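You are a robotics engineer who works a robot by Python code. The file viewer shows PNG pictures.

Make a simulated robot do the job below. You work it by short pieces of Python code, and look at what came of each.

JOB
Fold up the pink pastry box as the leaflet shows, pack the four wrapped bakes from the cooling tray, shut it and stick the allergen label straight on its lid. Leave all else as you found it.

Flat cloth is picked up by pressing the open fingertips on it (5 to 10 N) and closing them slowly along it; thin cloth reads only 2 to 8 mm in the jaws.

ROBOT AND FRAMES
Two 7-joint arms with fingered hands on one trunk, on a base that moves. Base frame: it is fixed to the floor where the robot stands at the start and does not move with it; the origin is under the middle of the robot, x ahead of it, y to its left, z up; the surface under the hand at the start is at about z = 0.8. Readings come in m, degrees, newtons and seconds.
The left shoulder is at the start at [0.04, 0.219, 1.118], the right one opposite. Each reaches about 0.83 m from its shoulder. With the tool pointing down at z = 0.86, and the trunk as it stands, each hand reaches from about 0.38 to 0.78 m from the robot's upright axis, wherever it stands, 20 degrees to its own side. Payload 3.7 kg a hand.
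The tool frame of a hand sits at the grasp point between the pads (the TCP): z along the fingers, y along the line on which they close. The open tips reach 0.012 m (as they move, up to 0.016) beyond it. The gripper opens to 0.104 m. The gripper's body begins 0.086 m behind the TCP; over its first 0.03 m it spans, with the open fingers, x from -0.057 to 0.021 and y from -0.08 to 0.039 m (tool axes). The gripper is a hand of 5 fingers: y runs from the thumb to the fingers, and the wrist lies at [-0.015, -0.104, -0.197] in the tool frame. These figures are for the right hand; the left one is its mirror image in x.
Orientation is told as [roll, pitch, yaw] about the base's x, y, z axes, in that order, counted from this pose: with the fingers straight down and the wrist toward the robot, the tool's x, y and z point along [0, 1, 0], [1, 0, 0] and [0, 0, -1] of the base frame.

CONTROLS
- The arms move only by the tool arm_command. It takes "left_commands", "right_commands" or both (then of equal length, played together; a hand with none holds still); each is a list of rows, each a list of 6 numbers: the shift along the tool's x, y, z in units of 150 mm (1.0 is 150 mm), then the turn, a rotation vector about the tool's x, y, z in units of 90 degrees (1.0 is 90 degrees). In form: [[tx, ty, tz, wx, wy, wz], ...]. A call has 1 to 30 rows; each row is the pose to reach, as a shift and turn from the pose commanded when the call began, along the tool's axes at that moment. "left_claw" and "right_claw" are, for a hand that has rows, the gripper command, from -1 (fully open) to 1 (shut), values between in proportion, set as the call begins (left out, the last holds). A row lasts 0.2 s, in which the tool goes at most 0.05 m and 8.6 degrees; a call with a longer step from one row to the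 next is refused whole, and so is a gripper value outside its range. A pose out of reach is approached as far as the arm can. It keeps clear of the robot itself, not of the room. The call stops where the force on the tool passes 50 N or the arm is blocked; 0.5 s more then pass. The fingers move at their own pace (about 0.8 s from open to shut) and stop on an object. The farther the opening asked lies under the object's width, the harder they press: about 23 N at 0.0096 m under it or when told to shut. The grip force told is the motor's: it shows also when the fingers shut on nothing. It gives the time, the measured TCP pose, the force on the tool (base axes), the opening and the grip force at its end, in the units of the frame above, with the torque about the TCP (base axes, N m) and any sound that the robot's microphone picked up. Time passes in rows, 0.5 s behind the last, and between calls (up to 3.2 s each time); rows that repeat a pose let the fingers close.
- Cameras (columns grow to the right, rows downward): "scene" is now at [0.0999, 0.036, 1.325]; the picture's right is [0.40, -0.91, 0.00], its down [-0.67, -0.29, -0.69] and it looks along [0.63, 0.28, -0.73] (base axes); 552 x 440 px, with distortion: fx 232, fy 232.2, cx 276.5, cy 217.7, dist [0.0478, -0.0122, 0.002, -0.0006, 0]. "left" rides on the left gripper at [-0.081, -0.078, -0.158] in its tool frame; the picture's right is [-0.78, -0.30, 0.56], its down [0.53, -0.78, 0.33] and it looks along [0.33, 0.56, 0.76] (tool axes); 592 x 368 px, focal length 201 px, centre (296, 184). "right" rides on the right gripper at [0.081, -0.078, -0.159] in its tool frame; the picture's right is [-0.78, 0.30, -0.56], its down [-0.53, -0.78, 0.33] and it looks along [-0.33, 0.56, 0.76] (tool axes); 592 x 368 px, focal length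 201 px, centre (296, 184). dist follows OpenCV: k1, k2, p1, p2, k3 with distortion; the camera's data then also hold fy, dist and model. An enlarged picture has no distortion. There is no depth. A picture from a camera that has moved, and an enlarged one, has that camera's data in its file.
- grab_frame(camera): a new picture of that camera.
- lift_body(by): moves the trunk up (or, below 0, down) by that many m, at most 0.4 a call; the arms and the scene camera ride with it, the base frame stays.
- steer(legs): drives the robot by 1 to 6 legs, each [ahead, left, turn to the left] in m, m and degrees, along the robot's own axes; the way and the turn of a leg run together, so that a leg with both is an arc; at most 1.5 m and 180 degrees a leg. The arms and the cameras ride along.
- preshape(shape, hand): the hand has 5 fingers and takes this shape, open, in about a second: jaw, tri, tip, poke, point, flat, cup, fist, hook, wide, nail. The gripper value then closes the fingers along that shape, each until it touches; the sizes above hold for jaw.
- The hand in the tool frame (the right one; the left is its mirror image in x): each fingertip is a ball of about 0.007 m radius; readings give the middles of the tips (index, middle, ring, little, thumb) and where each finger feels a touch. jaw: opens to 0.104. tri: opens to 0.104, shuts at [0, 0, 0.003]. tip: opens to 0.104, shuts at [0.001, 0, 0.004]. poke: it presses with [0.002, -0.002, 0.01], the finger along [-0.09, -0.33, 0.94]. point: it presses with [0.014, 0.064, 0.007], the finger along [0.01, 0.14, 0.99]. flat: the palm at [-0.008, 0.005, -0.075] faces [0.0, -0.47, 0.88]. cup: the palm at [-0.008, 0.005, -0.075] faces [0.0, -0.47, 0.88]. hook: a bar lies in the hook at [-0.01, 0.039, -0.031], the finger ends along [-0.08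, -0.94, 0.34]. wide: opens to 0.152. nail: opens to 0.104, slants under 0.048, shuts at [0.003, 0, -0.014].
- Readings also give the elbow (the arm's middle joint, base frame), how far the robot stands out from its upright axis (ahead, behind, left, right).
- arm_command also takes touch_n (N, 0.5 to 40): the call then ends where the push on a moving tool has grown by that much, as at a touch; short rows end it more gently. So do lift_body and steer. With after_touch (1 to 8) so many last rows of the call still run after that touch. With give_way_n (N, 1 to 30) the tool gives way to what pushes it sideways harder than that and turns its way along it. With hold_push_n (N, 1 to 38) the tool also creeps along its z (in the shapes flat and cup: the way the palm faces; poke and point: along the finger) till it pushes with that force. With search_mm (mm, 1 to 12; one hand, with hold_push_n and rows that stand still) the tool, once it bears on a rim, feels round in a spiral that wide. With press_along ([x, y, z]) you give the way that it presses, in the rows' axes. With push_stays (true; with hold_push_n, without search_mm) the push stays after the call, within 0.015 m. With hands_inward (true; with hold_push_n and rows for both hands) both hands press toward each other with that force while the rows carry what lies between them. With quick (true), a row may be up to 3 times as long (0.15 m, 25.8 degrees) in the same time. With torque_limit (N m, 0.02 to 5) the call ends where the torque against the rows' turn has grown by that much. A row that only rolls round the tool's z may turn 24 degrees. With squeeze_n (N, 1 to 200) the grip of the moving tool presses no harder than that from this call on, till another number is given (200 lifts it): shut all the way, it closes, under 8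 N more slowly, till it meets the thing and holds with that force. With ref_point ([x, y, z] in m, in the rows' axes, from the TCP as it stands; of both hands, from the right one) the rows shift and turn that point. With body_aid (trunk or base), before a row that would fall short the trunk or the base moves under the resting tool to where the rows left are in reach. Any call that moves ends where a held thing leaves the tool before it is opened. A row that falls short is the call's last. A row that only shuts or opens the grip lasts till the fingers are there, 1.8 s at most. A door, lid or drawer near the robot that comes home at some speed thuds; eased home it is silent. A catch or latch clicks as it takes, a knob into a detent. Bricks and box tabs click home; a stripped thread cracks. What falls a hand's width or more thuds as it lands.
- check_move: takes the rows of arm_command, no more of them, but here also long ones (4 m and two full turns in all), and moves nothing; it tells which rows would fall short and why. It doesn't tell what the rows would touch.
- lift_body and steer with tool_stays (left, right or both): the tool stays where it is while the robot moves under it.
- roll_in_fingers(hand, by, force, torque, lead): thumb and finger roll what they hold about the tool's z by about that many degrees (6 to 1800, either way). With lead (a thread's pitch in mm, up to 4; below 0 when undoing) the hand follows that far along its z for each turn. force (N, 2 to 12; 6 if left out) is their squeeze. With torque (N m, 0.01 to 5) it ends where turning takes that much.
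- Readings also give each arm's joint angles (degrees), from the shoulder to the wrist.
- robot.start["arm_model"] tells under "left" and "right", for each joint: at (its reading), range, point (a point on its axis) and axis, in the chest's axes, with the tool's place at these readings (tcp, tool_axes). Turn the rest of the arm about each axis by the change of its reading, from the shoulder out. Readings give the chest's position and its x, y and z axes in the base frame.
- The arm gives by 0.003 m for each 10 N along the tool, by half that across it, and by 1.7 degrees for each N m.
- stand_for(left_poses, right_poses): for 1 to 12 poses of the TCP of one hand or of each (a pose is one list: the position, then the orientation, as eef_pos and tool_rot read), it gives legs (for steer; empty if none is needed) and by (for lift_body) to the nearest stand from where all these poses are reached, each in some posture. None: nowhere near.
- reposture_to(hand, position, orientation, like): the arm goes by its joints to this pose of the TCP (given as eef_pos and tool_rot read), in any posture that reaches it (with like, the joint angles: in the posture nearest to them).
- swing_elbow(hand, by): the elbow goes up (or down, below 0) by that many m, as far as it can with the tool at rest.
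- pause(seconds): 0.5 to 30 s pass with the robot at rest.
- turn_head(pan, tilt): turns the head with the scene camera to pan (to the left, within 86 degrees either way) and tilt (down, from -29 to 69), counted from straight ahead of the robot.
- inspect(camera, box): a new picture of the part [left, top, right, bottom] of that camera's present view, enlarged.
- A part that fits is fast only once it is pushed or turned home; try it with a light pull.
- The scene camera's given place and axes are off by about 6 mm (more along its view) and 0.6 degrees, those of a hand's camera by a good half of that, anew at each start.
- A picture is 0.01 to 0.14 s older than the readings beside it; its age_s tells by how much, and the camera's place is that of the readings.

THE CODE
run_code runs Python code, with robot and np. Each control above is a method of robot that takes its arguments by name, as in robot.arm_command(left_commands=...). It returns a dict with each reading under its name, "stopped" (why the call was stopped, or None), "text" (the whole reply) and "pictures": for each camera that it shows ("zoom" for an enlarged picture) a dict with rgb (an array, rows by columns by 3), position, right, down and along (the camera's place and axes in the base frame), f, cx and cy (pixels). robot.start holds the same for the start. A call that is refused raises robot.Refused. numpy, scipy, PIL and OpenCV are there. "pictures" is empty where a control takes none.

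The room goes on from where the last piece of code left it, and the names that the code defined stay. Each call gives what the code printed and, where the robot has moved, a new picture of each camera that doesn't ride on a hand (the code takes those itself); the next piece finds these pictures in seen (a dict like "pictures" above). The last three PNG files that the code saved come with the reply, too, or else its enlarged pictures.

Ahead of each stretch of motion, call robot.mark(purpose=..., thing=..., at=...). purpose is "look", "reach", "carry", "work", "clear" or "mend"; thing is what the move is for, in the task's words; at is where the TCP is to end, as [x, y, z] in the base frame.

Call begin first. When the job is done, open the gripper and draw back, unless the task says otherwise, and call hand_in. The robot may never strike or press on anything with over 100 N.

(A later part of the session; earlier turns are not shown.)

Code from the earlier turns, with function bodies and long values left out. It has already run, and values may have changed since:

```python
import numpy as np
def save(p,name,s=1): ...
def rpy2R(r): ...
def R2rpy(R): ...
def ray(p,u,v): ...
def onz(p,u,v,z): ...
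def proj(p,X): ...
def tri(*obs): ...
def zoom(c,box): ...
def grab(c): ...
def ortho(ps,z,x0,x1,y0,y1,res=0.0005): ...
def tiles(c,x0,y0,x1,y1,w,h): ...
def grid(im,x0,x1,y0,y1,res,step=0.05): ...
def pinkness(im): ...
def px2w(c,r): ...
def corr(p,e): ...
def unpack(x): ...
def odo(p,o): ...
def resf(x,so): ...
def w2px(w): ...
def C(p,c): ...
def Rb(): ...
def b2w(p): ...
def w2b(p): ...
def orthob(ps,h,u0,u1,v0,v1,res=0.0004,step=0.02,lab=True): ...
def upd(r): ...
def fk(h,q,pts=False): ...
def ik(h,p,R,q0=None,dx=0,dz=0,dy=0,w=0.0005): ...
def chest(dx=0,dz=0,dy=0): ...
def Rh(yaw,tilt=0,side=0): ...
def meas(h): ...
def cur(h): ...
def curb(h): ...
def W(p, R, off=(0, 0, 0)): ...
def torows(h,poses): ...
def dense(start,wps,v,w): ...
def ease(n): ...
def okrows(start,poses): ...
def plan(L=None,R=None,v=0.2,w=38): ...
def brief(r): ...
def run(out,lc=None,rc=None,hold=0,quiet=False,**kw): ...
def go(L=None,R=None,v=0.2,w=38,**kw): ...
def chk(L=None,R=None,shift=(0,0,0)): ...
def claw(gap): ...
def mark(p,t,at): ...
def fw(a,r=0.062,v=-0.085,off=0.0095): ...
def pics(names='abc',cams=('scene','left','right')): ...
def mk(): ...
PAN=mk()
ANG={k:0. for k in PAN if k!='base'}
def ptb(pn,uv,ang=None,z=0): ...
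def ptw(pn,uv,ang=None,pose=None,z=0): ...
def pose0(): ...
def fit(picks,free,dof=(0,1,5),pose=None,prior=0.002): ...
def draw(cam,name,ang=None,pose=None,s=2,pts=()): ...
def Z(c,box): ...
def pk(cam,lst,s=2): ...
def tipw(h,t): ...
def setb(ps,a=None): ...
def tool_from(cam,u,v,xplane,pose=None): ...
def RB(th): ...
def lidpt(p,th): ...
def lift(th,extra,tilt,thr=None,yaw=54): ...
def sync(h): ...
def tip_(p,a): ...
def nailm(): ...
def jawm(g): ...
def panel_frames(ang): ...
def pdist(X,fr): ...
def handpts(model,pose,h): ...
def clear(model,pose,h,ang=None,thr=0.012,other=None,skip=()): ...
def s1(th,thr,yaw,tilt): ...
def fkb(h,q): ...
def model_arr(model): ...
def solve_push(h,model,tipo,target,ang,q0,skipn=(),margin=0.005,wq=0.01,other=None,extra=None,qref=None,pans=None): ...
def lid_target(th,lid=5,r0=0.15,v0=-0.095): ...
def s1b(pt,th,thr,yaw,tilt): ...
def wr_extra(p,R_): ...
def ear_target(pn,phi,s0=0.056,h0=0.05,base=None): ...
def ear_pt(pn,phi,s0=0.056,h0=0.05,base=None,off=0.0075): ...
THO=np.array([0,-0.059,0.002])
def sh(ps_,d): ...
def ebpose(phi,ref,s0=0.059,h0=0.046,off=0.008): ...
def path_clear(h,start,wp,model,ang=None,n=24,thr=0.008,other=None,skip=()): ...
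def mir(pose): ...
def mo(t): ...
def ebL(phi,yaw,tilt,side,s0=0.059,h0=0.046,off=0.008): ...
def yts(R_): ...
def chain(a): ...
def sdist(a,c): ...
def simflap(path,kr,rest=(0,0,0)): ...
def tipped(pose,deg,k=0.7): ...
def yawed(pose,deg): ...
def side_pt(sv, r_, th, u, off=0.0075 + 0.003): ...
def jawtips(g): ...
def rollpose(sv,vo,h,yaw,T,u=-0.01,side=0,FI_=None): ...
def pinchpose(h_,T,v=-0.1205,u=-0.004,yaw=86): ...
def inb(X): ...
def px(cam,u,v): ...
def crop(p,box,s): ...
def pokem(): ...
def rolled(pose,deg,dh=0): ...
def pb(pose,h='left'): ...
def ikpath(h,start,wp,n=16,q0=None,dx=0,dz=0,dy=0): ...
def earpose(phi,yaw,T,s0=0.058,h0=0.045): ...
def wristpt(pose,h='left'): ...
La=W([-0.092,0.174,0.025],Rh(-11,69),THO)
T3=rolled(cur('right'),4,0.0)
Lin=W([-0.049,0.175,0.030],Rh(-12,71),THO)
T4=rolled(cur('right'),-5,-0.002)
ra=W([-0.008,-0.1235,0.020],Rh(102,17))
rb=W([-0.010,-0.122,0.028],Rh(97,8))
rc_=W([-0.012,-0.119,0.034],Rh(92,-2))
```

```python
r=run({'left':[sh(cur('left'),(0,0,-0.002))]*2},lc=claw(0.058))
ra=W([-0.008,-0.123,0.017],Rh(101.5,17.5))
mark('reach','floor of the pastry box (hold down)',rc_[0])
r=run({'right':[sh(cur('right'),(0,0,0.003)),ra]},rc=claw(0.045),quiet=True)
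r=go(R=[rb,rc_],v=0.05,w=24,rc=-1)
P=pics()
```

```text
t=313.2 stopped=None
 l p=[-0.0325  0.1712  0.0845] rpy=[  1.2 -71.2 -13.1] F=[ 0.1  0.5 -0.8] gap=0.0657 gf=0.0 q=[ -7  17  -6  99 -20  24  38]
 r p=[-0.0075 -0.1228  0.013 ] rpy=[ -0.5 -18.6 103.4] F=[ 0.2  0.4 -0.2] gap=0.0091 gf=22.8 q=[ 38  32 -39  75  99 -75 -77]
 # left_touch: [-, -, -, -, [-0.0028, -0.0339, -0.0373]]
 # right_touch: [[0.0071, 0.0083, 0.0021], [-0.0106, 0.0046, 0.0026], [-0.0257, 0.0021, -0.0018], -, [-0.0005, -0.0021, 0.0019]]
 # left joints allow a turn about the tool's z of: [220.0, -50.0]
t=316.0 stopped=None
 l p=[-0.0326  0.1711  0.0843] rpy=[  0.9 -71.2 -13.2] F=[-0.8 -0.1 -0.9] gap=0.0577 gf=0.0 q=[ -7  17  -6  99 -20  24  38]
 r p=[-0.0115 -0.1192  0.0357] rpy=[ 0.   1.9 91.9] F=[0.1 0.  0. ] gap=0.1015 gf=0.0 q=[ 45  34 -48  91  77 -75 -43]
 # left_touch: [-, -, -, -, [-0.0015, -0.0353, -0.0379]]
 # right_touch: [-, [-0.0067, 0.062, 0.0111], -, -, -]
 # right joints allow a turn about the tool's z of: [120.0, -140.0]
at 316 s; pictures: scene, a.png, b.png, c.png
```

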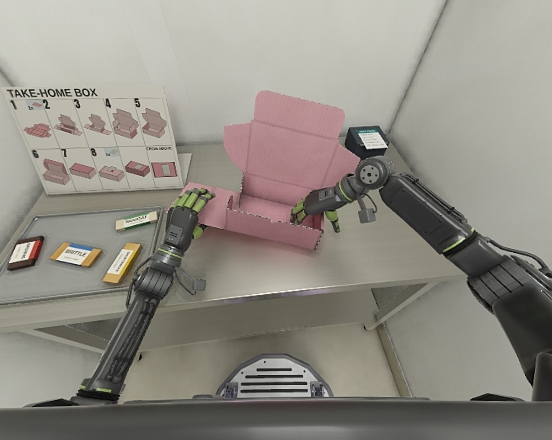

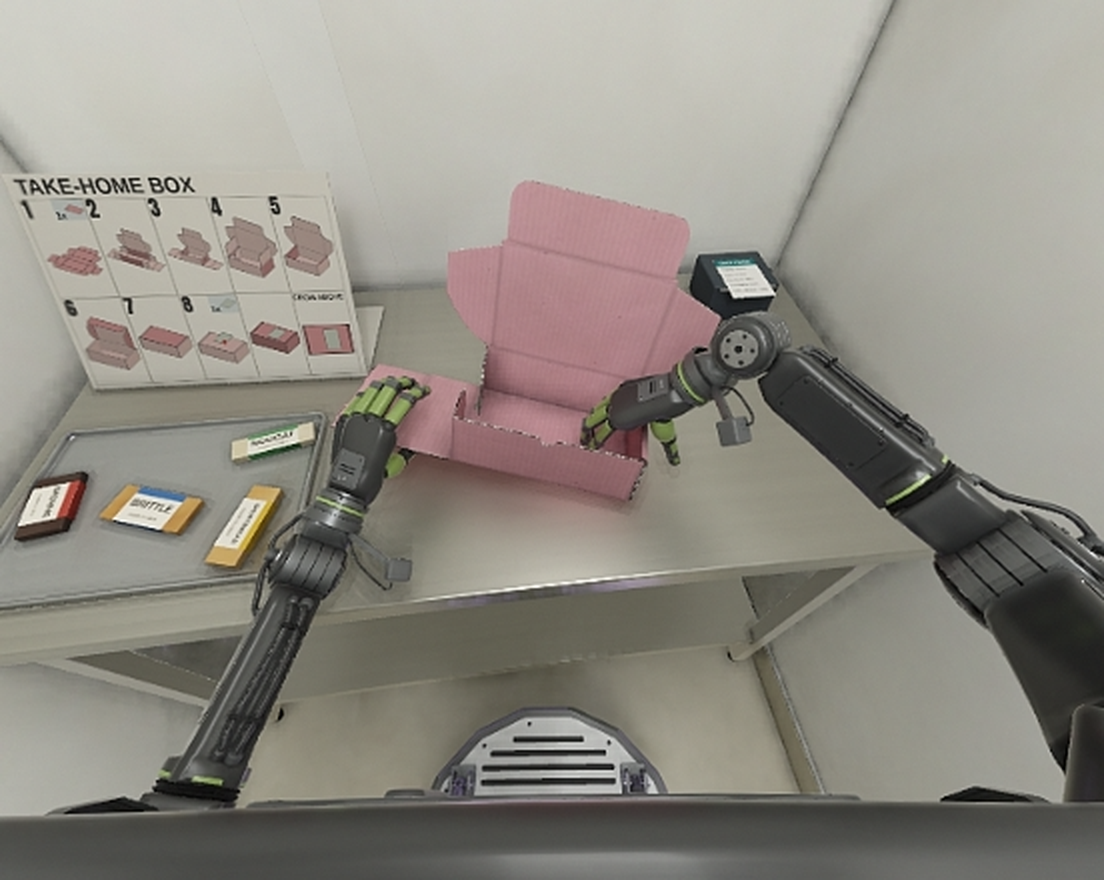

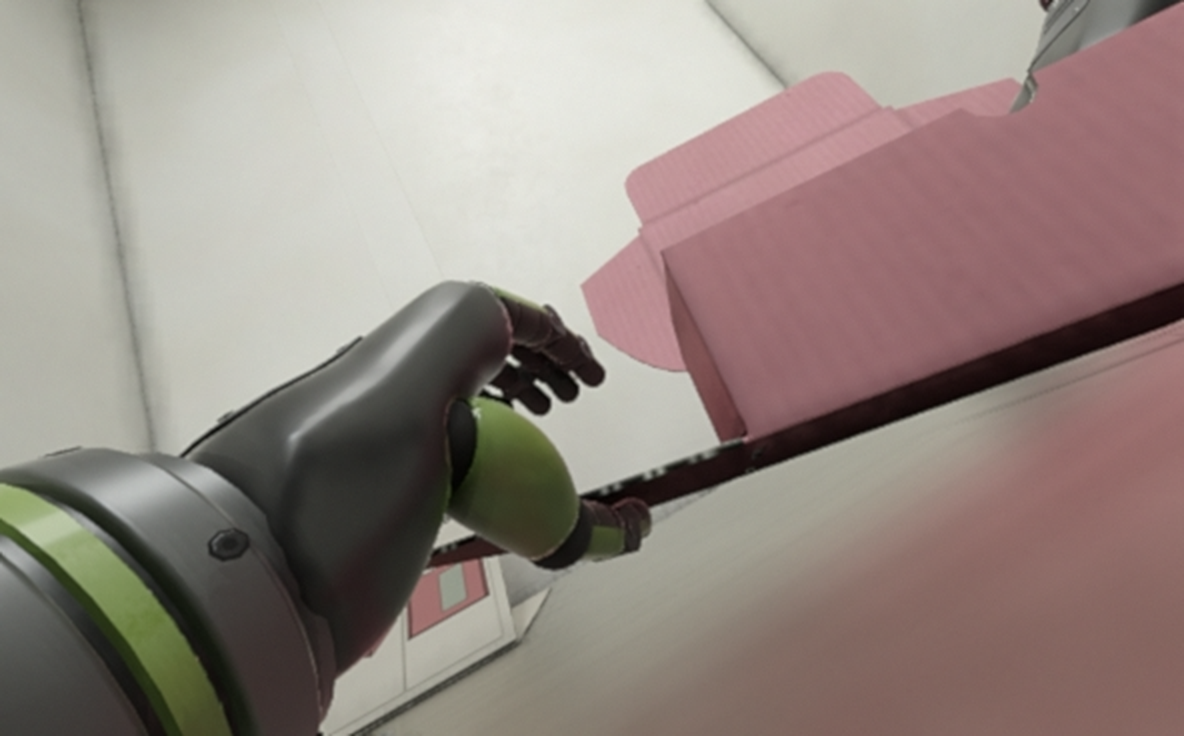

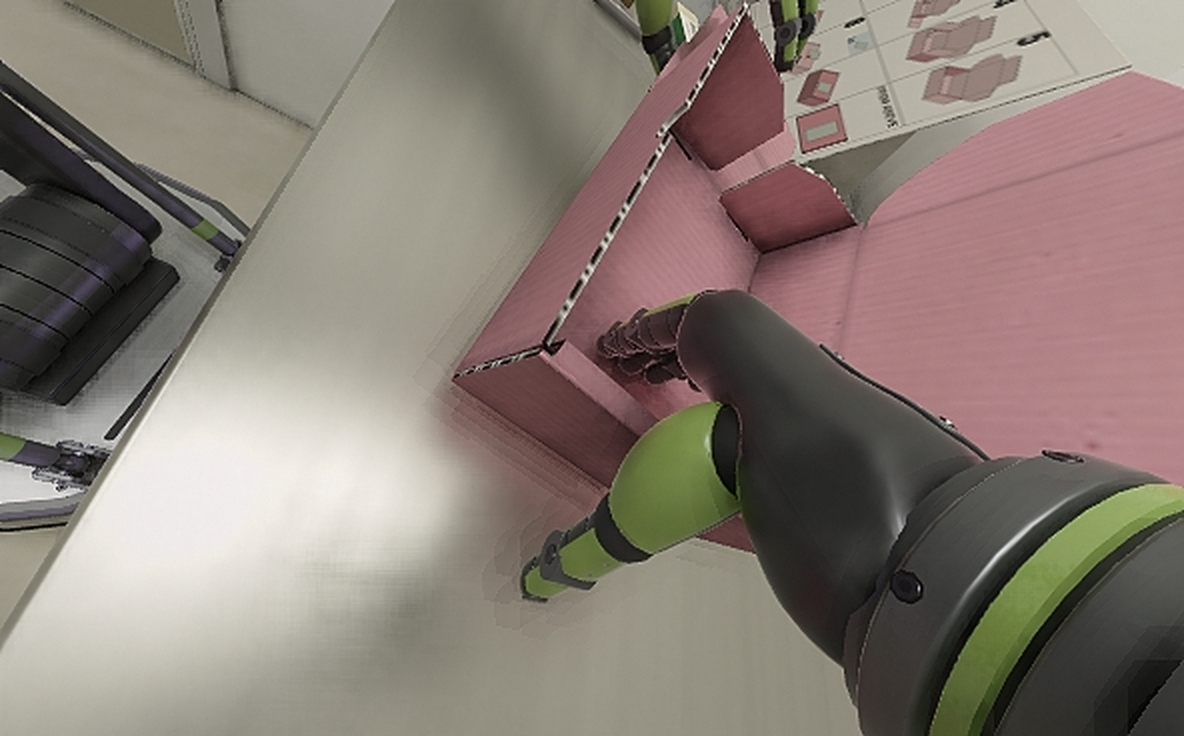

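```python
def jaw2(g):
    y=g/2+0.007;k=(0.059-y)/0.023
    m=[x for x in jawm(g) if x[0] not in('thD','thP')]
    ym=-0.046+0.003*k;yd=(-y+ym)/2-0.004*min(k,1)
    return m+[('thD',(0,-y,.003),(0,yd,-.018),.008),('thP',(0,yd,-.018),(0,ym,-.04),.009),('thP',(0,ym,-.04),(0,ym+.005,-.055),.011)]
def flapang(pose,g,roll=0,h='left',pn='oL',lo=0):
    p_=rolled(pose,-roll);m=[x for x in jaw2(g) if x[0] in('thD','thP')]
    X,rad,nm=handpts(m,p_,h)
    for th in np.arange(110,lo,-0.5):
        fr=panel_frames({**ANG,pn:th})
        d=min((pdist(X,fr[k])-rad).min() for k in ('oL','sL','iL'))
        if d<0: return th+0.5
    return lo
def swp(th,yaw,T,u,r_=0.061): return W(side_pt(1,r_,th,u),Rh(yaw,T),THO)
sync('left');sync('right')
print('now',flapang(cur('left'),0.058,12))
S=[swp(42,-19,72,-0.056,0.058),swp(55,-24,73,-0.057),swp(68,-27,74,-0.057,0.062),swp(80,-29,74,-0.057,0.063),swp(92,-30,74,-0.057,0.063)]
T_,f=dense(cur('left'),S,0.2,38)
for s in np.linspace(0,1,15):
    p_=f(s);roll=max(0,12*(1-s/0.2));th=flapang(p_,0.104,roll)
    c=clear(jaw2(0.104),rolled(p_,-roll),'left',{'oL':th},thr=0.01,skip=('table',))
    print('%.2f'%s,w2b(p_[0]).round(3),round(roll,1),th,wristpt(p_).round(3),{k:v for k,v in c.items()})
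```

```text
now 6.0
0.00 [-0.032  0.171  0.085] 12.0 2.5 [-0.244  0.233  0.05 ] {'thenar/oL': 6, 'thP/oL': 0, 'thP/sL': 8}
0.07 [-0.034  0.171  0.085] 7.7 22.0 [-0.244  0.238  0.049] {'thenar/oL': 8, 'thP/oL': 0, 'thP/sL': 8}
0.14 [-0.036  0.17   0.085] 3.4 38.5 [-0.245  0.243  0.049] {'thD/oL': 7, 'thP/oL': 0, 'thP/sL': 4, 'thP/iL': 7}
0.21 [-0.038  0.17   0.086] 0 49.0 [-0.245  0.247  0.049] {'thD/oL': 4, 'thP/oL': 0, 'thD/sL': 7, 'thP/sL': 2, 'handL/iL': 9, 'thP/iL': 3}
0.29 [-0.04   0.169  0.087] 0 49.0 [-0.244  0.251  0.049] {'thD/oL': 3, 'thP/oL': 0, 'thD/sL': 6, 'thP/sL': 2, 'handL/iL': 10, 'thP/iL': 4}
0.36 [-0.041  0.167  0.088] 0 49.5 [-0.243  0.255  0.05 ] {'thD/oL': 3, 'thP/oL': 0, 'thD/sL': 5, 'thP/sL': 1, 'handL/iL': 9, 'thP/iL': 4}
0.43 [-0.042  0.166  0.091] 0 51.0 [-0.241  0.258  0.052] {'thD/oL': 2, 'thP/oL': 0, 'thD/sL': 4, 'thP/sL': 1, 'handL/iL': 9, 'thD/iL': 9, 'thP/iL': 3}
0.50 [-0.042  0.164  0.095] 0 54.0 [-0.239  0.261  0.055] {'thD/oL': 2, 'thP/oL': 1, 'thD/sL': 3, 'thP/sL': 1, 'thD/iL': 8, 'thP/iL': 3}
0.57 [-0.043  0.161  0.099] 0 56.5 [-0.237  0.263  0.058] {'thD/oL': 1, 'thP/oL': 0, 'thD/sL': 2, 'thP/sL': 0, 'thD/iL': 6, 'thP/iL': 2}
0.64 [-0.044  0.157  0.104] 0 60.5 [-0.235  0.263  0.06 ] {'thD/oL': 1, 'thP/oL': 0, 'thD/sL': 2, 'thP/sL': 1, 'thD/iL': 5, 'thP/iL': 2}
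0.71 [-0.044  0.151  0.108] 0 66.5 [-0.233  0.262  0.063] {'thD/oL': 0, 'thP/oL': 2, 'thD/sL': 3, 'thP/sL': 2, 'thD/iL': 6, 'thP/iL': 4}
0.79 [-0.044  0.145  0.112] 0 73.0 [-0.23   0.26   0.067] {'thD/oL': 0, 'thP/oL': 4, 'thD/sL': 5, 'thP/sL': 4, 'riD/iL': 9, 'thD/iL': 8, 'thP/iL': 6}
0.86 [-0.044  0.138  0.116] 0 79.5 [-0.228  0.257  0.07 ] {'thD/oL': 0, 'thP/oL': 6, 'thD/sL': 6, 'thP/sL': 6, 'riD/iL': 6, 'thD/iL': 9, 'thP/iL': 8}
0.93 [-0.045  0.131  0.118] 0 86.5 [-0.227  0.252  0.072] {'thD/eFL': 5, 'thD/oL': 0, 'thP/oL': 8, 'thD/sL': 8, 'thP/sL': 8, 'miD/iL': 5}
1.00 [-0.045  0.124  0.119] 0 93.0 [-0.226  0.246  0.073] {'thD/eFL': -2, 'thP/eFL': 7, 'thD/oL': 0, 'thP/oL': 9, 'thD/sL': 8, 'thP/sL': 9, 'ixD/iL': 7, 'miD/iL': 8}
at 316 s; pictures: scene
```

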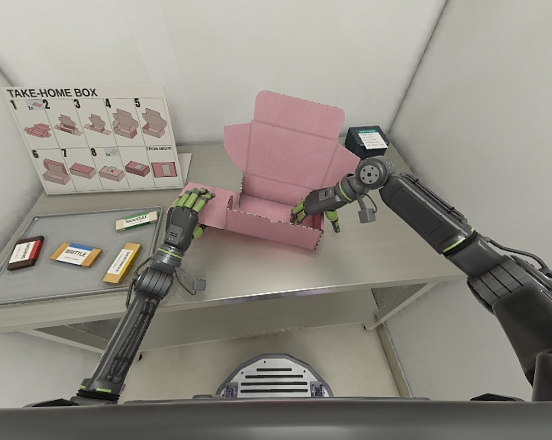

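```python
rd=W([-0.012,-0.119,0.010],Rh(92,-3))
mark('work','left side wall of the pastry box',sh(cur('left'),(-0.004,-0.003,0))[0])
r=go(L=[sh(cur('left'),(-0.003,-0.003,0.001))],R=[rd],v=0.028,lc=-1)
sync('right')
r=run({'right':[cur('right')]*3},hold_push_n=24,push_stays=True)
P=pics()
```

```text
t=317.5 stopped=None
 l p=[-0.0361  0.1692  0.0853] rpy=[  1.2 -71.3 -13.2] F=[-2.2  0.4 -4.3] gap=0.0978 gf=0.0 q=[ -8  17  -6 100 -21  23  38]
 r p=[-0.0106 -0.1156  0.0176] rpy=[-0.4  1.1 91.7] F=[ 1.2 -1.9 13.9] gap=0.1007 gf=0.1 q=[ 44  34 -50  89  77 -71 -45]
 # left_touch: [-, -, -, -, [-0.0037, -0.0469, -0.0241]]
 # right_touch: [-, [-0.0091, 0.062, 0.0102], -, -, -]
 # left joints allow a turn about the tool's z of: [220.0, -50.0]
 # right joints allow a turn about the tool's z of: [130.0, -140.0]
t=318.6 stopped=None
 l p=[-0.0358  0.1689  0.0867] rpy=[  1.5 -71.5 -13.6] F=[ 0.6  2.1 -0.4] gap=0.0958 gf=0.1 q=[ -8  17  -6 100 -21  23  38]
 r p=[-0.0108 -0.1157  0.0099] rpy=[-0.6  0.6 92.1] F=[ 0.6 -2.8 19. ] gap=0.1021 gf=0.2 q=[ 44  34 -49  88  78 -70 -47]
 # left_mean force: [-0.5, 1.33, -2.6]
 # left_touch: [-, -, -, -, [-0.007, -0.0468, -0.0209]]
 # right_mean force: [0.82, -2.12, 15.86]
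 # right_still pressing with: 24
 # right_touch: [-, [-0.0084, 0.0624, 0.0112], -, -, -]
 # right joints allow a turn about the tool's z of: [150.0, -130.0]
at 320 s; pictures: scene, a.png, b.png, c.png
```

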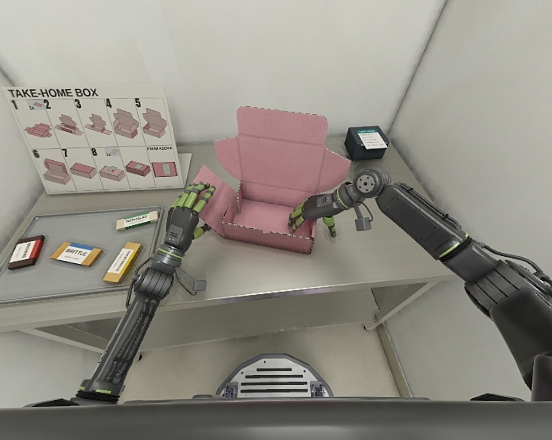

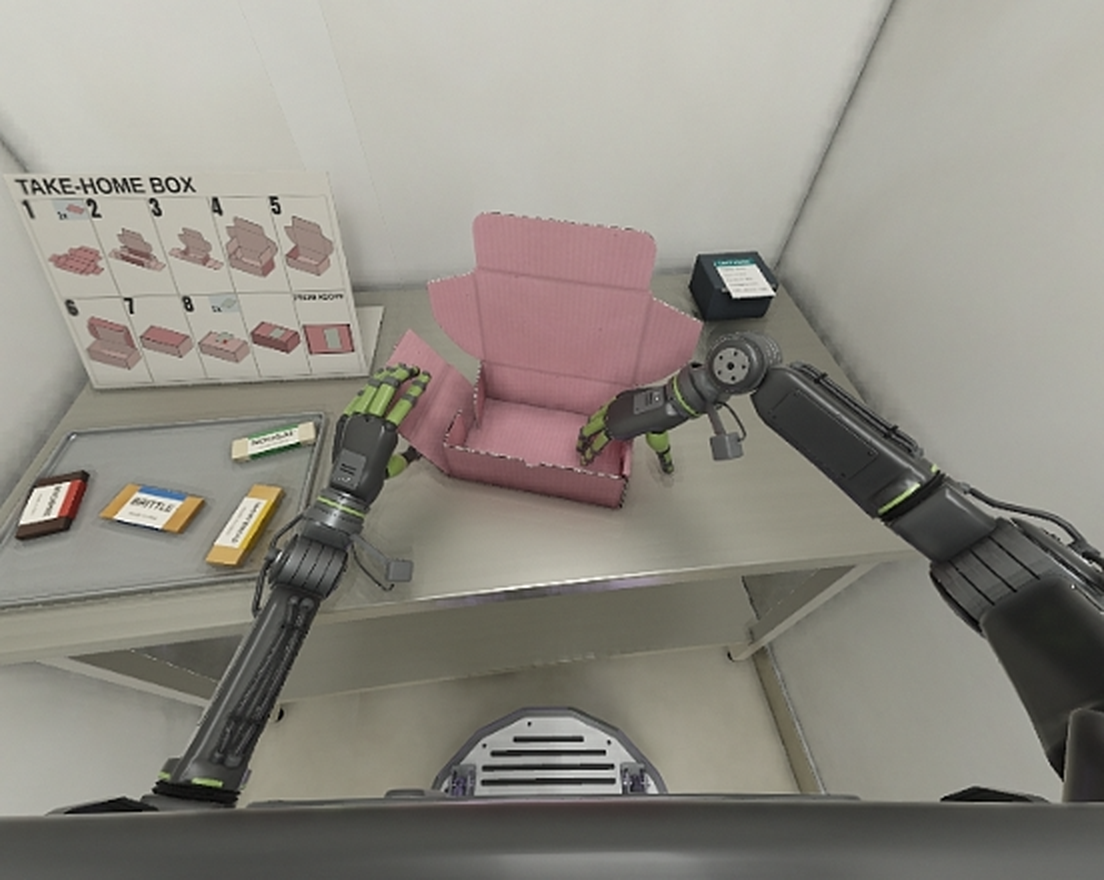

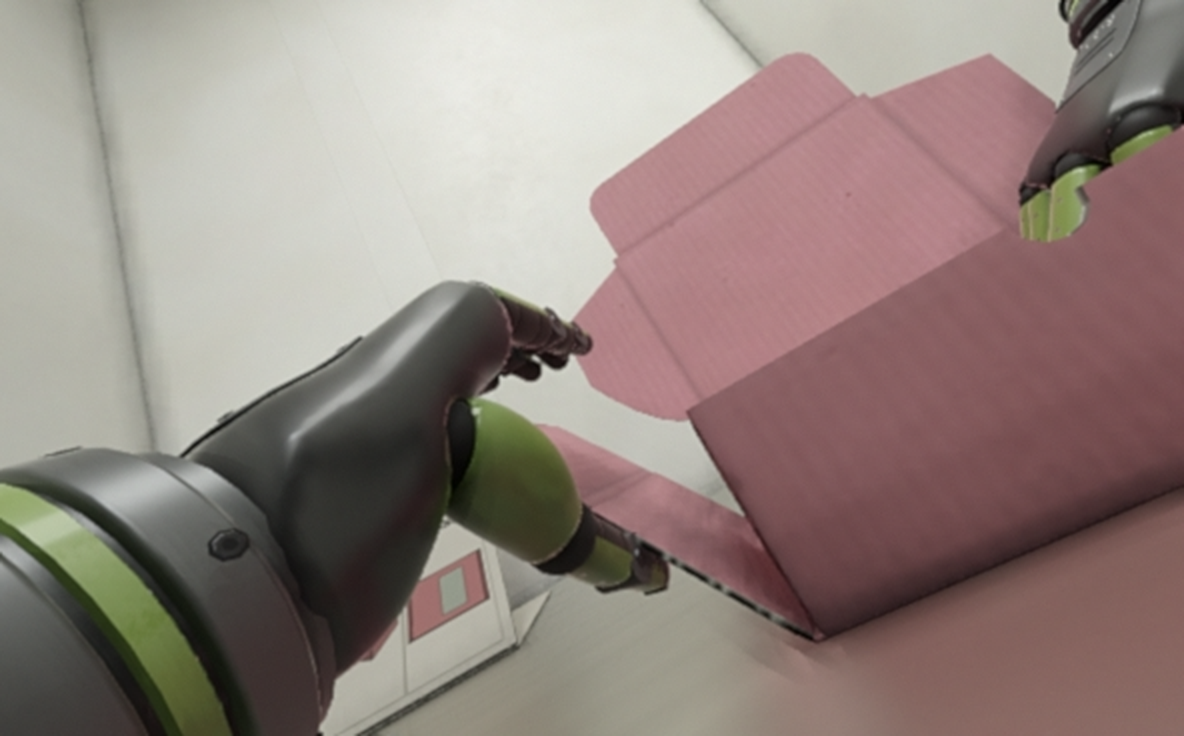

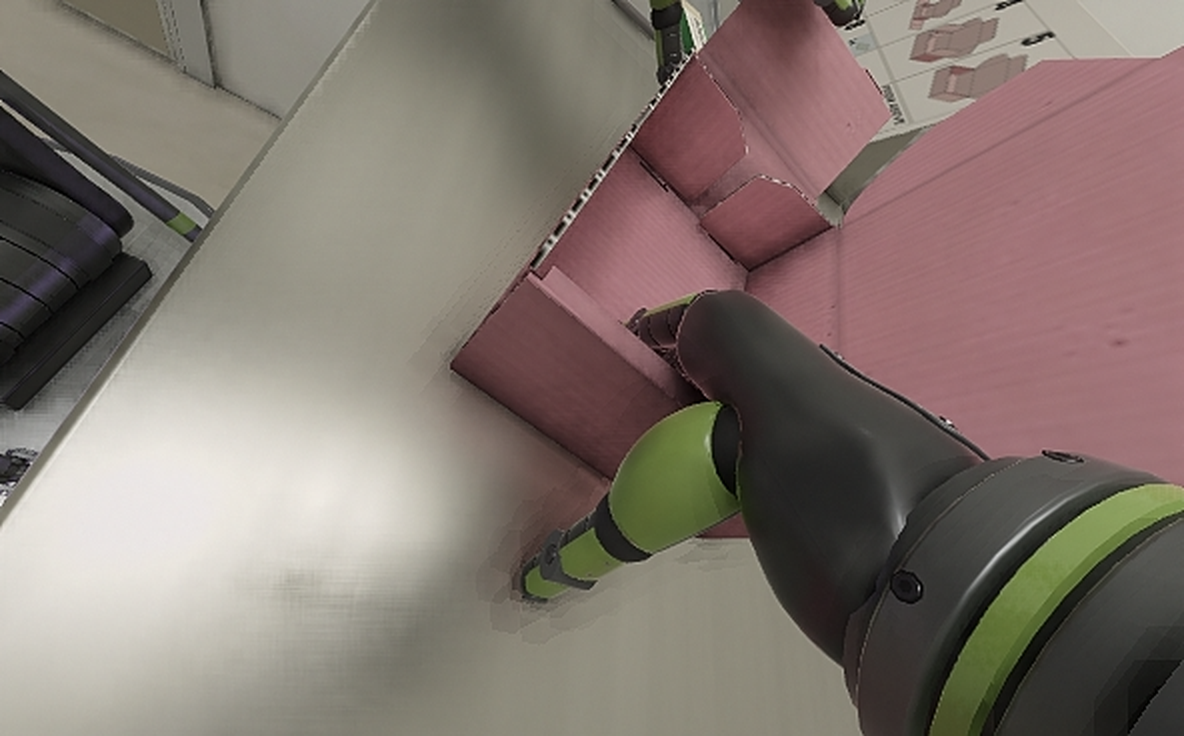

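```python
zs=Z('scene',[160,90,370,265]);save(zs,'a.png',2)
```

```text
at 322 s; pictures: a.png
```

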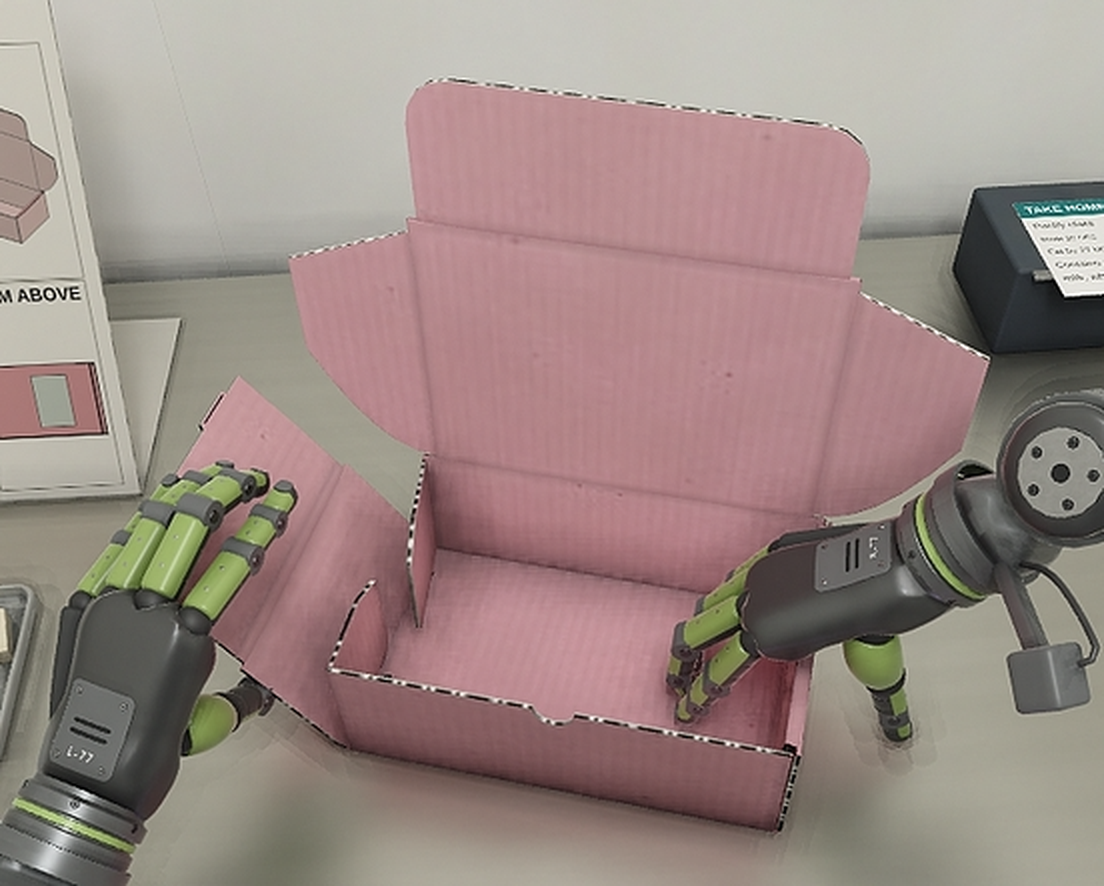

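```python
ANG['oL']=42
pks=pk(zs,[(331,669,'F',(-0.157,0.1205)),(786,753,'F',(-0.157,-0.1205)),(552,720,'F',(-0.147,0)),(348,746,'oL',(-0.08,0.124)),(240,377,'iL',(0.073,0.285)),(410,219,'lid',(0.31,0.1125)),(860,280,'lid',(0.31,-0.1125)),(428,456,'B',(0.157,0.1205)),(290,259,'wL',(0.28,0.181)),(372,581,'eFL',(-0.139,0.195)),(346,465,'oL',(0.08,0.202)),(240,667,'oL',(-0.08,0.202)),(777,828,'oR',(-0.08,-0.124)),(418,627,'eBL',(0.086,0.195)),(988,361,'wR',(0.28,-0.181))])
pks+=pk(P['l'],[(690,411,'F',(-0.157,0.1205)),(818,637,'oL',(-0.08,0.124))])
pks+=pk(P['r'],[(696,56,'F',(-0.157,0.1205)),(535,266,'F',(-0.157,-0.1205)),(835,226,'B',(0.157,0.1205)),(890,117,'iL',(0.073,0.285)),(760,176,'eBL',(0.139,0.195)),(747,149,'eFL',(-0.139,0.195))])
ps,a=fit(pks,['F','B','lid','oL','eFL','eBL','wR'],dof=(0,1,2,3,4,5))
ps,a=fit(pks,['F','B','lid','oL','eFL','eBL','wR'])
setb(ps,a);draw(zs,'a.png')
sync('left');print(pb(cur('left')),w2b(tipw('left',THO)))
```

```text
pose [ 0.5201  0.3352  0.8051 -0.6999 -0.5153 -6.0016] {'F': 87.8, 'B': 88.2, 'lid': -3.3, 'oL': 50.8, 'eFL': 84.4, 'eBL': 96.8, 'wR': 7.6} res mm [1.9 2.9 1.5 2.  2.3 1.2 1.5 2.8 0.1 1.3 1.1 2.6 2.4 1.  0.1 2.8 2.6 1.8 1.9 3.7 3.4 1.2 3.9]
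pose [ 0.5207  0.3364  0.8035  0.      0.     -5.5741] {'F': 87.3, 'B': 88.0, 'lid': -2.8, 'oL': 50.8, 'eFL': 85.1, 'eBL': 97.5, 'wR': 5.2} res mm [1.9 3.2 1.8 1.5 2.5 0.8 0.1 3.4 0.7 1.1 0.8 2.1 2.2 1.3 0.1 2.8 3.5 2.7 4.2 3.3 3.4 1.7 3.6]
(array([-0.044 ,  0.1618,  0.0859]), array([-11.5,  71.5,   1.5])) [-0.0618  0.1665  0.0301]
at 324 s; pictures: scene, a.png
```

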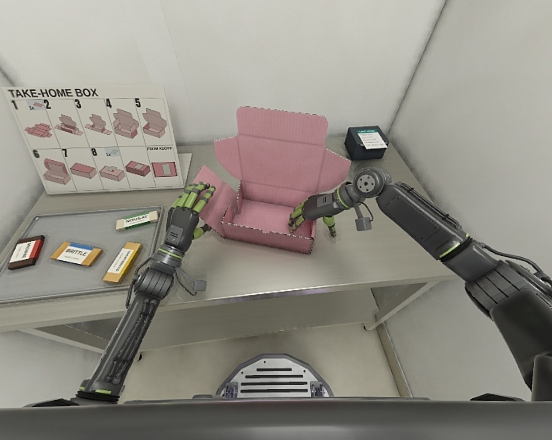

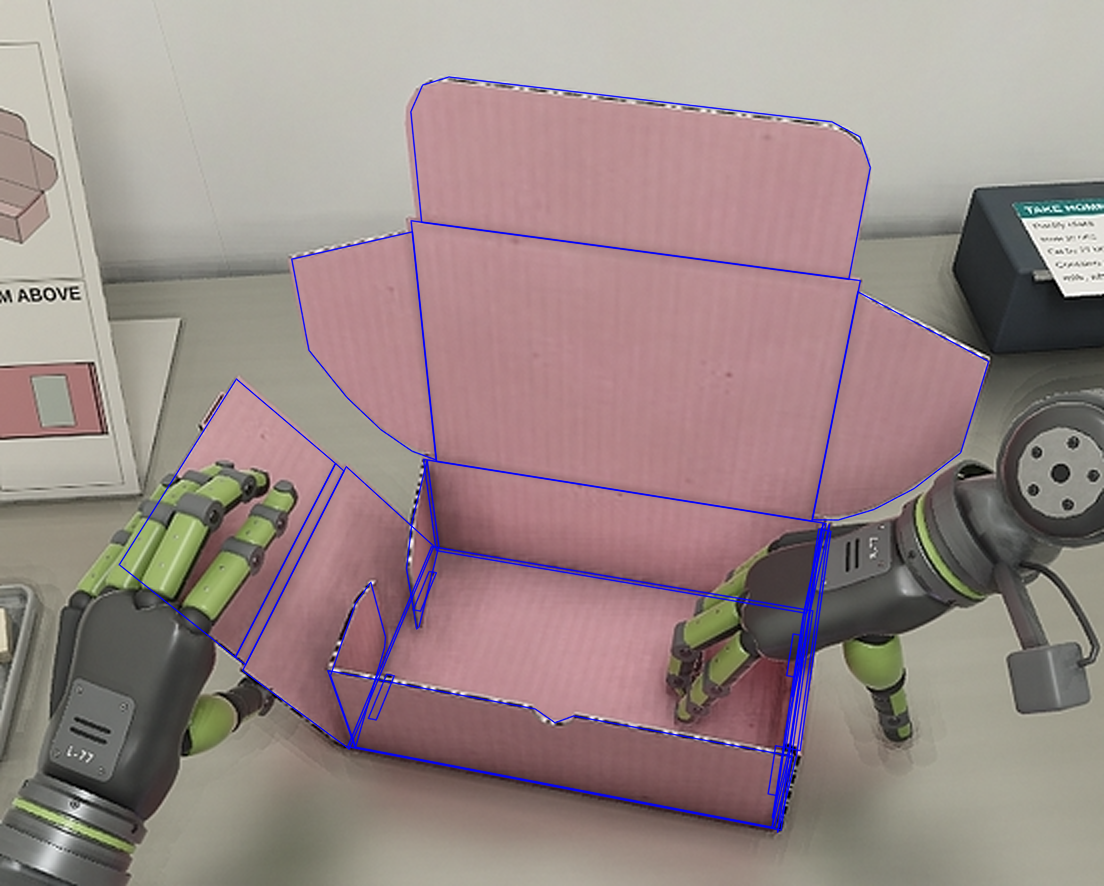

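```python
S=[swp(54,-16,72,-0.059,0.058),swp(67,-23,74,-0.058,0.061),swp(80,-28,74,-0.057,0.063),swp(91,-30,74,-0.057,0.063)]
T_,f=dense(cur('left'),S,0.2,38)
for s in np.linspace(0,1,9):
    p_=f(s);th=flapang(p_,0.104)
    c=clear(jaw2(0.104),p_,'left',{'oL':th},thr=0.01)
    print('%.2f'%s,w2b(p_[0]).round(3),th,wristpt(p_).round(3),{k:v for k,v in c.items() if not k.startswith('th')})
print(w2b([0.286,0.621,0.8]))
mark('work','left side wall of the pastry box',S[-1][0])
r=go(L=S,v=0.04,w=14)
P=pics()
```

```text
0.00 [-0.044  0.162  0.086] 55.5 [-0.258  0.215  0.05 ] {}
0.12 [-0.044  0.162  0.091] 57.0 [-0.255  0.225  0.054] {}
0.25 [-0.043  0.161  0.096] 58.5 [-0.251  0.233  0.058] {}
0.38 [-0.044  0.16   0.1  ] 60.0 [-0.248  0.241  0.06 ] {}
0.50 [-0.044  0.156  0.104] 63.0 [-0.244  0.245  0.061] {}
0.62 [-0.045  0.151  0.108] 67.5 [-0.24   0.249  0.062] {}
0.75 [-0.045  0.146  0.112] 73.0 [-0.235  0.252  0.066] {'riD/iL': 8}
0.88 [-0.044  0.138  0.116] 80.5 [-0.23   0.253  0.07 ] {'miD/iL': 10, 'riD/iL': 7}
1.00 [-0.045  0.125  0.119] 92.0 [-0.226  0.247  0.073] {'ixD/iL': 8, 'miD/iL': 7}
[-0.2612  0.2605 -0.0035]
t=326.0 stopped=None
 l p=[-0.046   0.1247  0.1215] rpy=[  0.2 -73.9 -29.9] F=[-0.3  2.3 -1.6] gap=0.0937 gf=0.0 q=[  1  29 -16  97 -19  33  52]
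 r p=[-0.0091 -0.1193  0.0104] rpy=[-0.9 -0.3 94.2] F=[-0.5 -3.6 24.3] gap=0.1021 gf=0.1 q=[ 43  34 -49  88  78 -70 -48]
 # left_touch: [-, -, -, -, [-0.0056, -0.0561, 0.0044]]
 # right_still pressing with: 24
 # right_touch: [-, [-0.0087, 0.0621, 0.0109], -, -, -]
 # left joints allow a turn about the tool's z of: [220.0, -100.0]
at 327 s; pictures: scene, a.png, b.png, c.png
```

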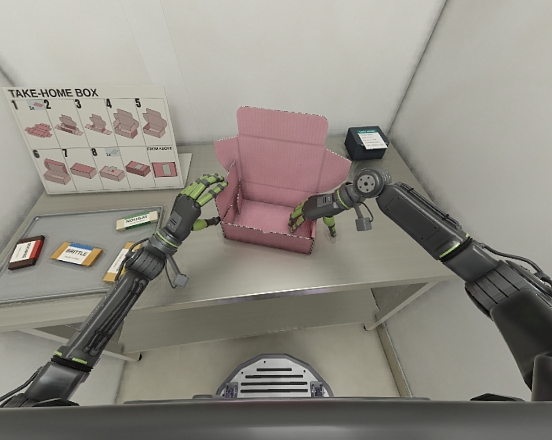

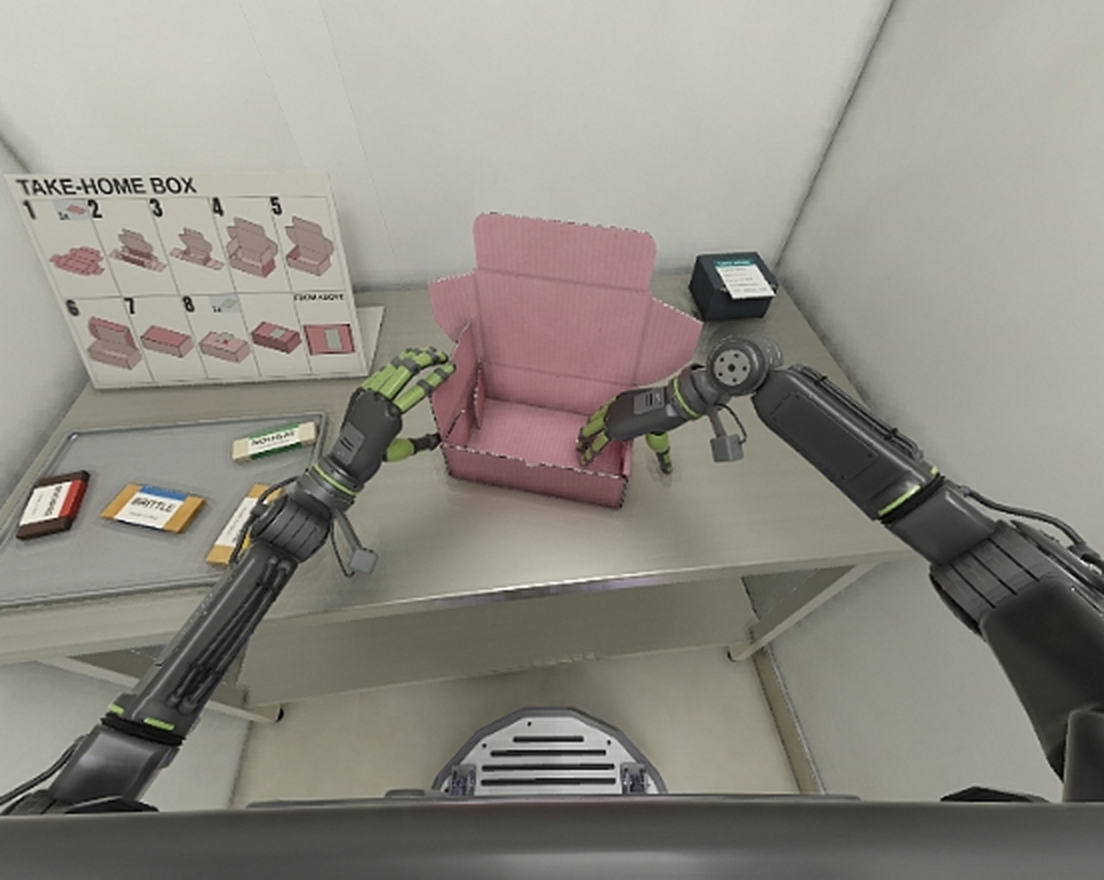

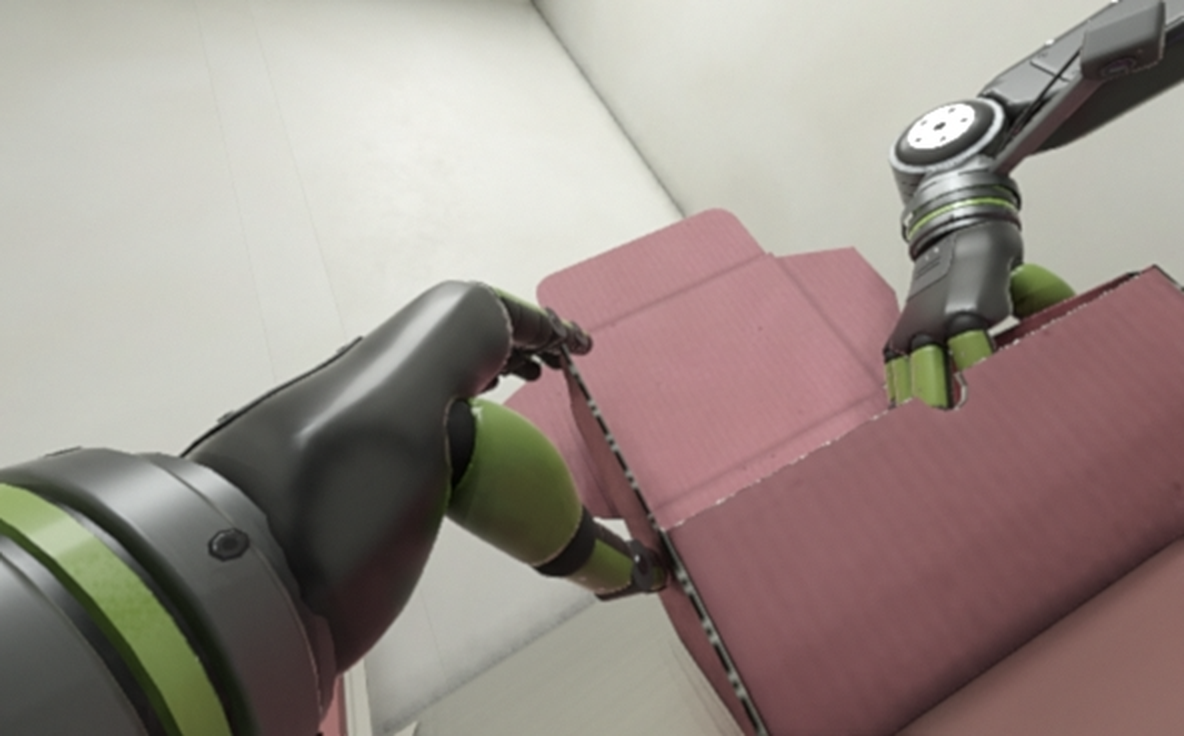

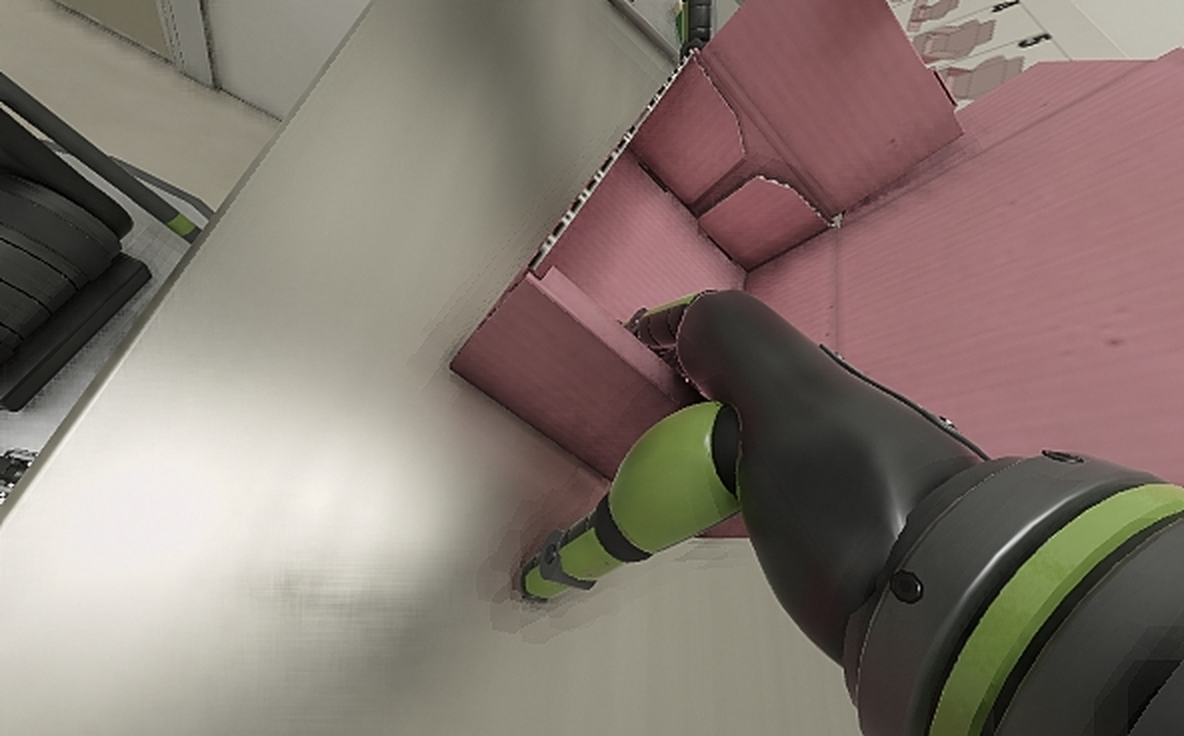

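```python
sync('left')
k1=W([-0.061,0.165,0.056],Rh(-31,73),THO)
k2=W([-0.06,0.205,0.058],Rh(-38,69),THO)
via=rollpose(1,0.112,0.148,52,63)
pre=rollpose(1,0.098,0.114,62,56)
for p_ in [k1,k2,via,pre]: print(pb(p_),wristpt(p_).round(3))
for th in (55,63):
    print('flap',th)
    path_clear('left',k1,[k2,via],jaw2(0.104),ang={'oL':th},n=12,thr=0.012)
    print(' closing')
    path_clear('left',via,[pre],jaw2(0.052),ang={'oL':th},n=6,thr=0.012)
seq=[(0.052,0.117,66,57),(0.010,0.117,71,56),(-0.029,0.108,76,47),(-0.050,0.088,81,28),(-0.054,0.066,84,13),(-0.055,0.05,85,6),(-0.0555,0.036,86,3)]
chk(L=[k1,k2,via,pre]+[rollpose(1,*s_) for s_ in seq]+[W([-0.004,0.1145,0.016],Rh(-89,4))])
oth=handpts(jaw2(0.104),meas('right'),'right')
for s_ in seq[-4:]:
    print(s_,pb(rollpose(1,*s_)),clear(jaw2(0.052),rollpose(1,*s_),'left',{'oL':90,'sL':80,'iL':70},other=oth,skip=('iL','sL','eFL','eBL')))
```

```text
(array([-0.0479,  0.1571,  0.113 ]), array([-31.,  73.,  -0.])) [-0.228  0.283  0.071]
(array([-0.0448,  0.1931,  0.1138]), array([-38.,  69.,   0.])) [-0.21   0.341  0.087]
(array([-0.023 ,  0.2494,  0.1204]), array([-52.,  63.,  -0.])) [-0.148  0.434  0.117]
(array([-0.022 ,  0.2403,  0.0889]), array([-62.,  56.,  -0.])) [-0.113  0.443  0.113]
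flap 55
 0.00 [-0.048  0.157  0.113] {'thD/oL': -9, 'thP/oL': -3, 'thD/sL': -9, 'thP/sL': -9, 'thD/iL': -9, 'thP/iL': -10}
 0.09 [-0.048  0.167  0.113] {'thD/oL': 0, 'thP/oL': 7, 'thD/sL': 0, 'thP/sL': 2, 'thD/iL': 0, 'thP/iL': -1}
 0.18 [-0.047  0.177  0.113] {'thD/oL': 9, 'thD/sL': 8, 'thD/iL': 8, 'thP/iL': 8}
 closing
 0.20 [-0.023  0.248  0.114] {'ixD/iL': 7}
 0.40 [-0.023  0.246  0.108] {'ixD/iL': 1, 'miD/iL': 10}
 0.60 [-0.022  0.244  0.101] {'ixD/iL': -2, 'miD/iL': 7}
 0.80 [-0.022  0.242  0.095] {'ixD/iL': -1, 'miD/iL': 7}
 1.00 [-0.022  0.24   0.089] {'ixD/iL': 1, 'miD/iL': 8}
flap 63
 0.00 [-0.048  0.157  0.113] {'thD/oL': 1, 'thP/oL': 4, 'thD/sL': 2, 'thP/sL': 2, 'thD/iL': 3, 'thP/iL': 2}
 0.09 [-0.048  0.167  0.113] {'thD/oL': 10, 'thD/sL': 10, 'thD/iL': 12}
 closing
every row is in reach
left fingertips at the last pose, as now bent (base frame): [[0.517, 0.393, 0.821], [0.533, 0.39, 0.82], [0.55, 0.388, 0.824], [0.566, 0.392, 0.842], [0.532, 0.506, 0.814]]
(-0.05, 0.088, 81, 28) (array([-0.0168,  0.1043,  0.076 ]), array([-81.,  28.,  -0.])) {'thD/oL': -2}
(-0.054, 0.066, 84, 13) (array([-0.0154,  0.1027,  0.0625]), array([-84.,  13.,   0.])) {'thD/oL': 0}
(-0.055, 0.05, 85, 6) (array([-0.0149,  0.1019,  0.0505]), array([-85.,   6.,   0.])) {'thD/oL': 1, 'thP/oL': 11}
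(-0.0555, 0.036, 86, 3) (array([-0.0143,  0.1014,  0.0383]), array([-86.,   3.,   0.])) {'thenar/oL': 7, 'thD/oL': 1, 'thP/oL': 9}
at 330 s; pictures: scene
```

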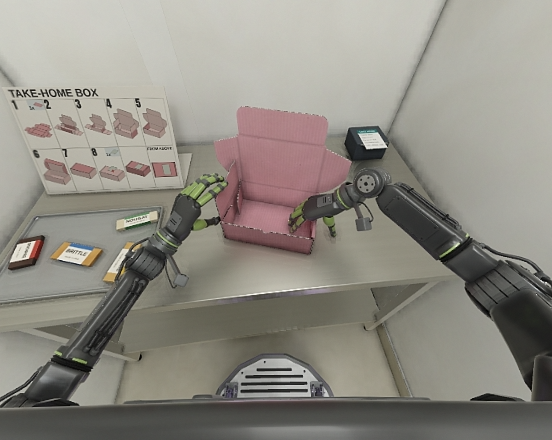

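```python
mark('reach','inner panel of the left side wall',pre[0])
r=go(L=[k1,k2,via],v=0.12,w=30)
P=pics()
for th in (61,): draw(P['s'],'a.png',{**ANG,'oL':th});draw(P['l'],'b.png',{**ANG,'oL':th});draw(P['r'],'c.png',{**ANG,'oL':th})
```

```text
t=332.0 stopped=None
 l p=[-0.0218  0.2508  0.1174] rpy=[ -0.8 -63.1 -51.6] F=[ 0.2  0.  -0.3] gap=0.0988 gf=0.0 q=[ 33  43 -32  56 -23  71  74]
 r p=[-0.009  -0.119   0.0105] rpy=[-0.8 -0.4 94.1] F=[-0.5 -3.7 24.4] gap=0.1021 gf=0.1 q=[ 43  34 -49  88  78 -70 -48]
 # right_still pressing with: 24
 # right_touch: [-, [-0.0089, 0.062, 0.0113], -, -, -]
 # left joints allow a turn about the tool's z of: [360.0, -270.0]
at 332 s; pictures: scene, a.png, b.png, c.png
```

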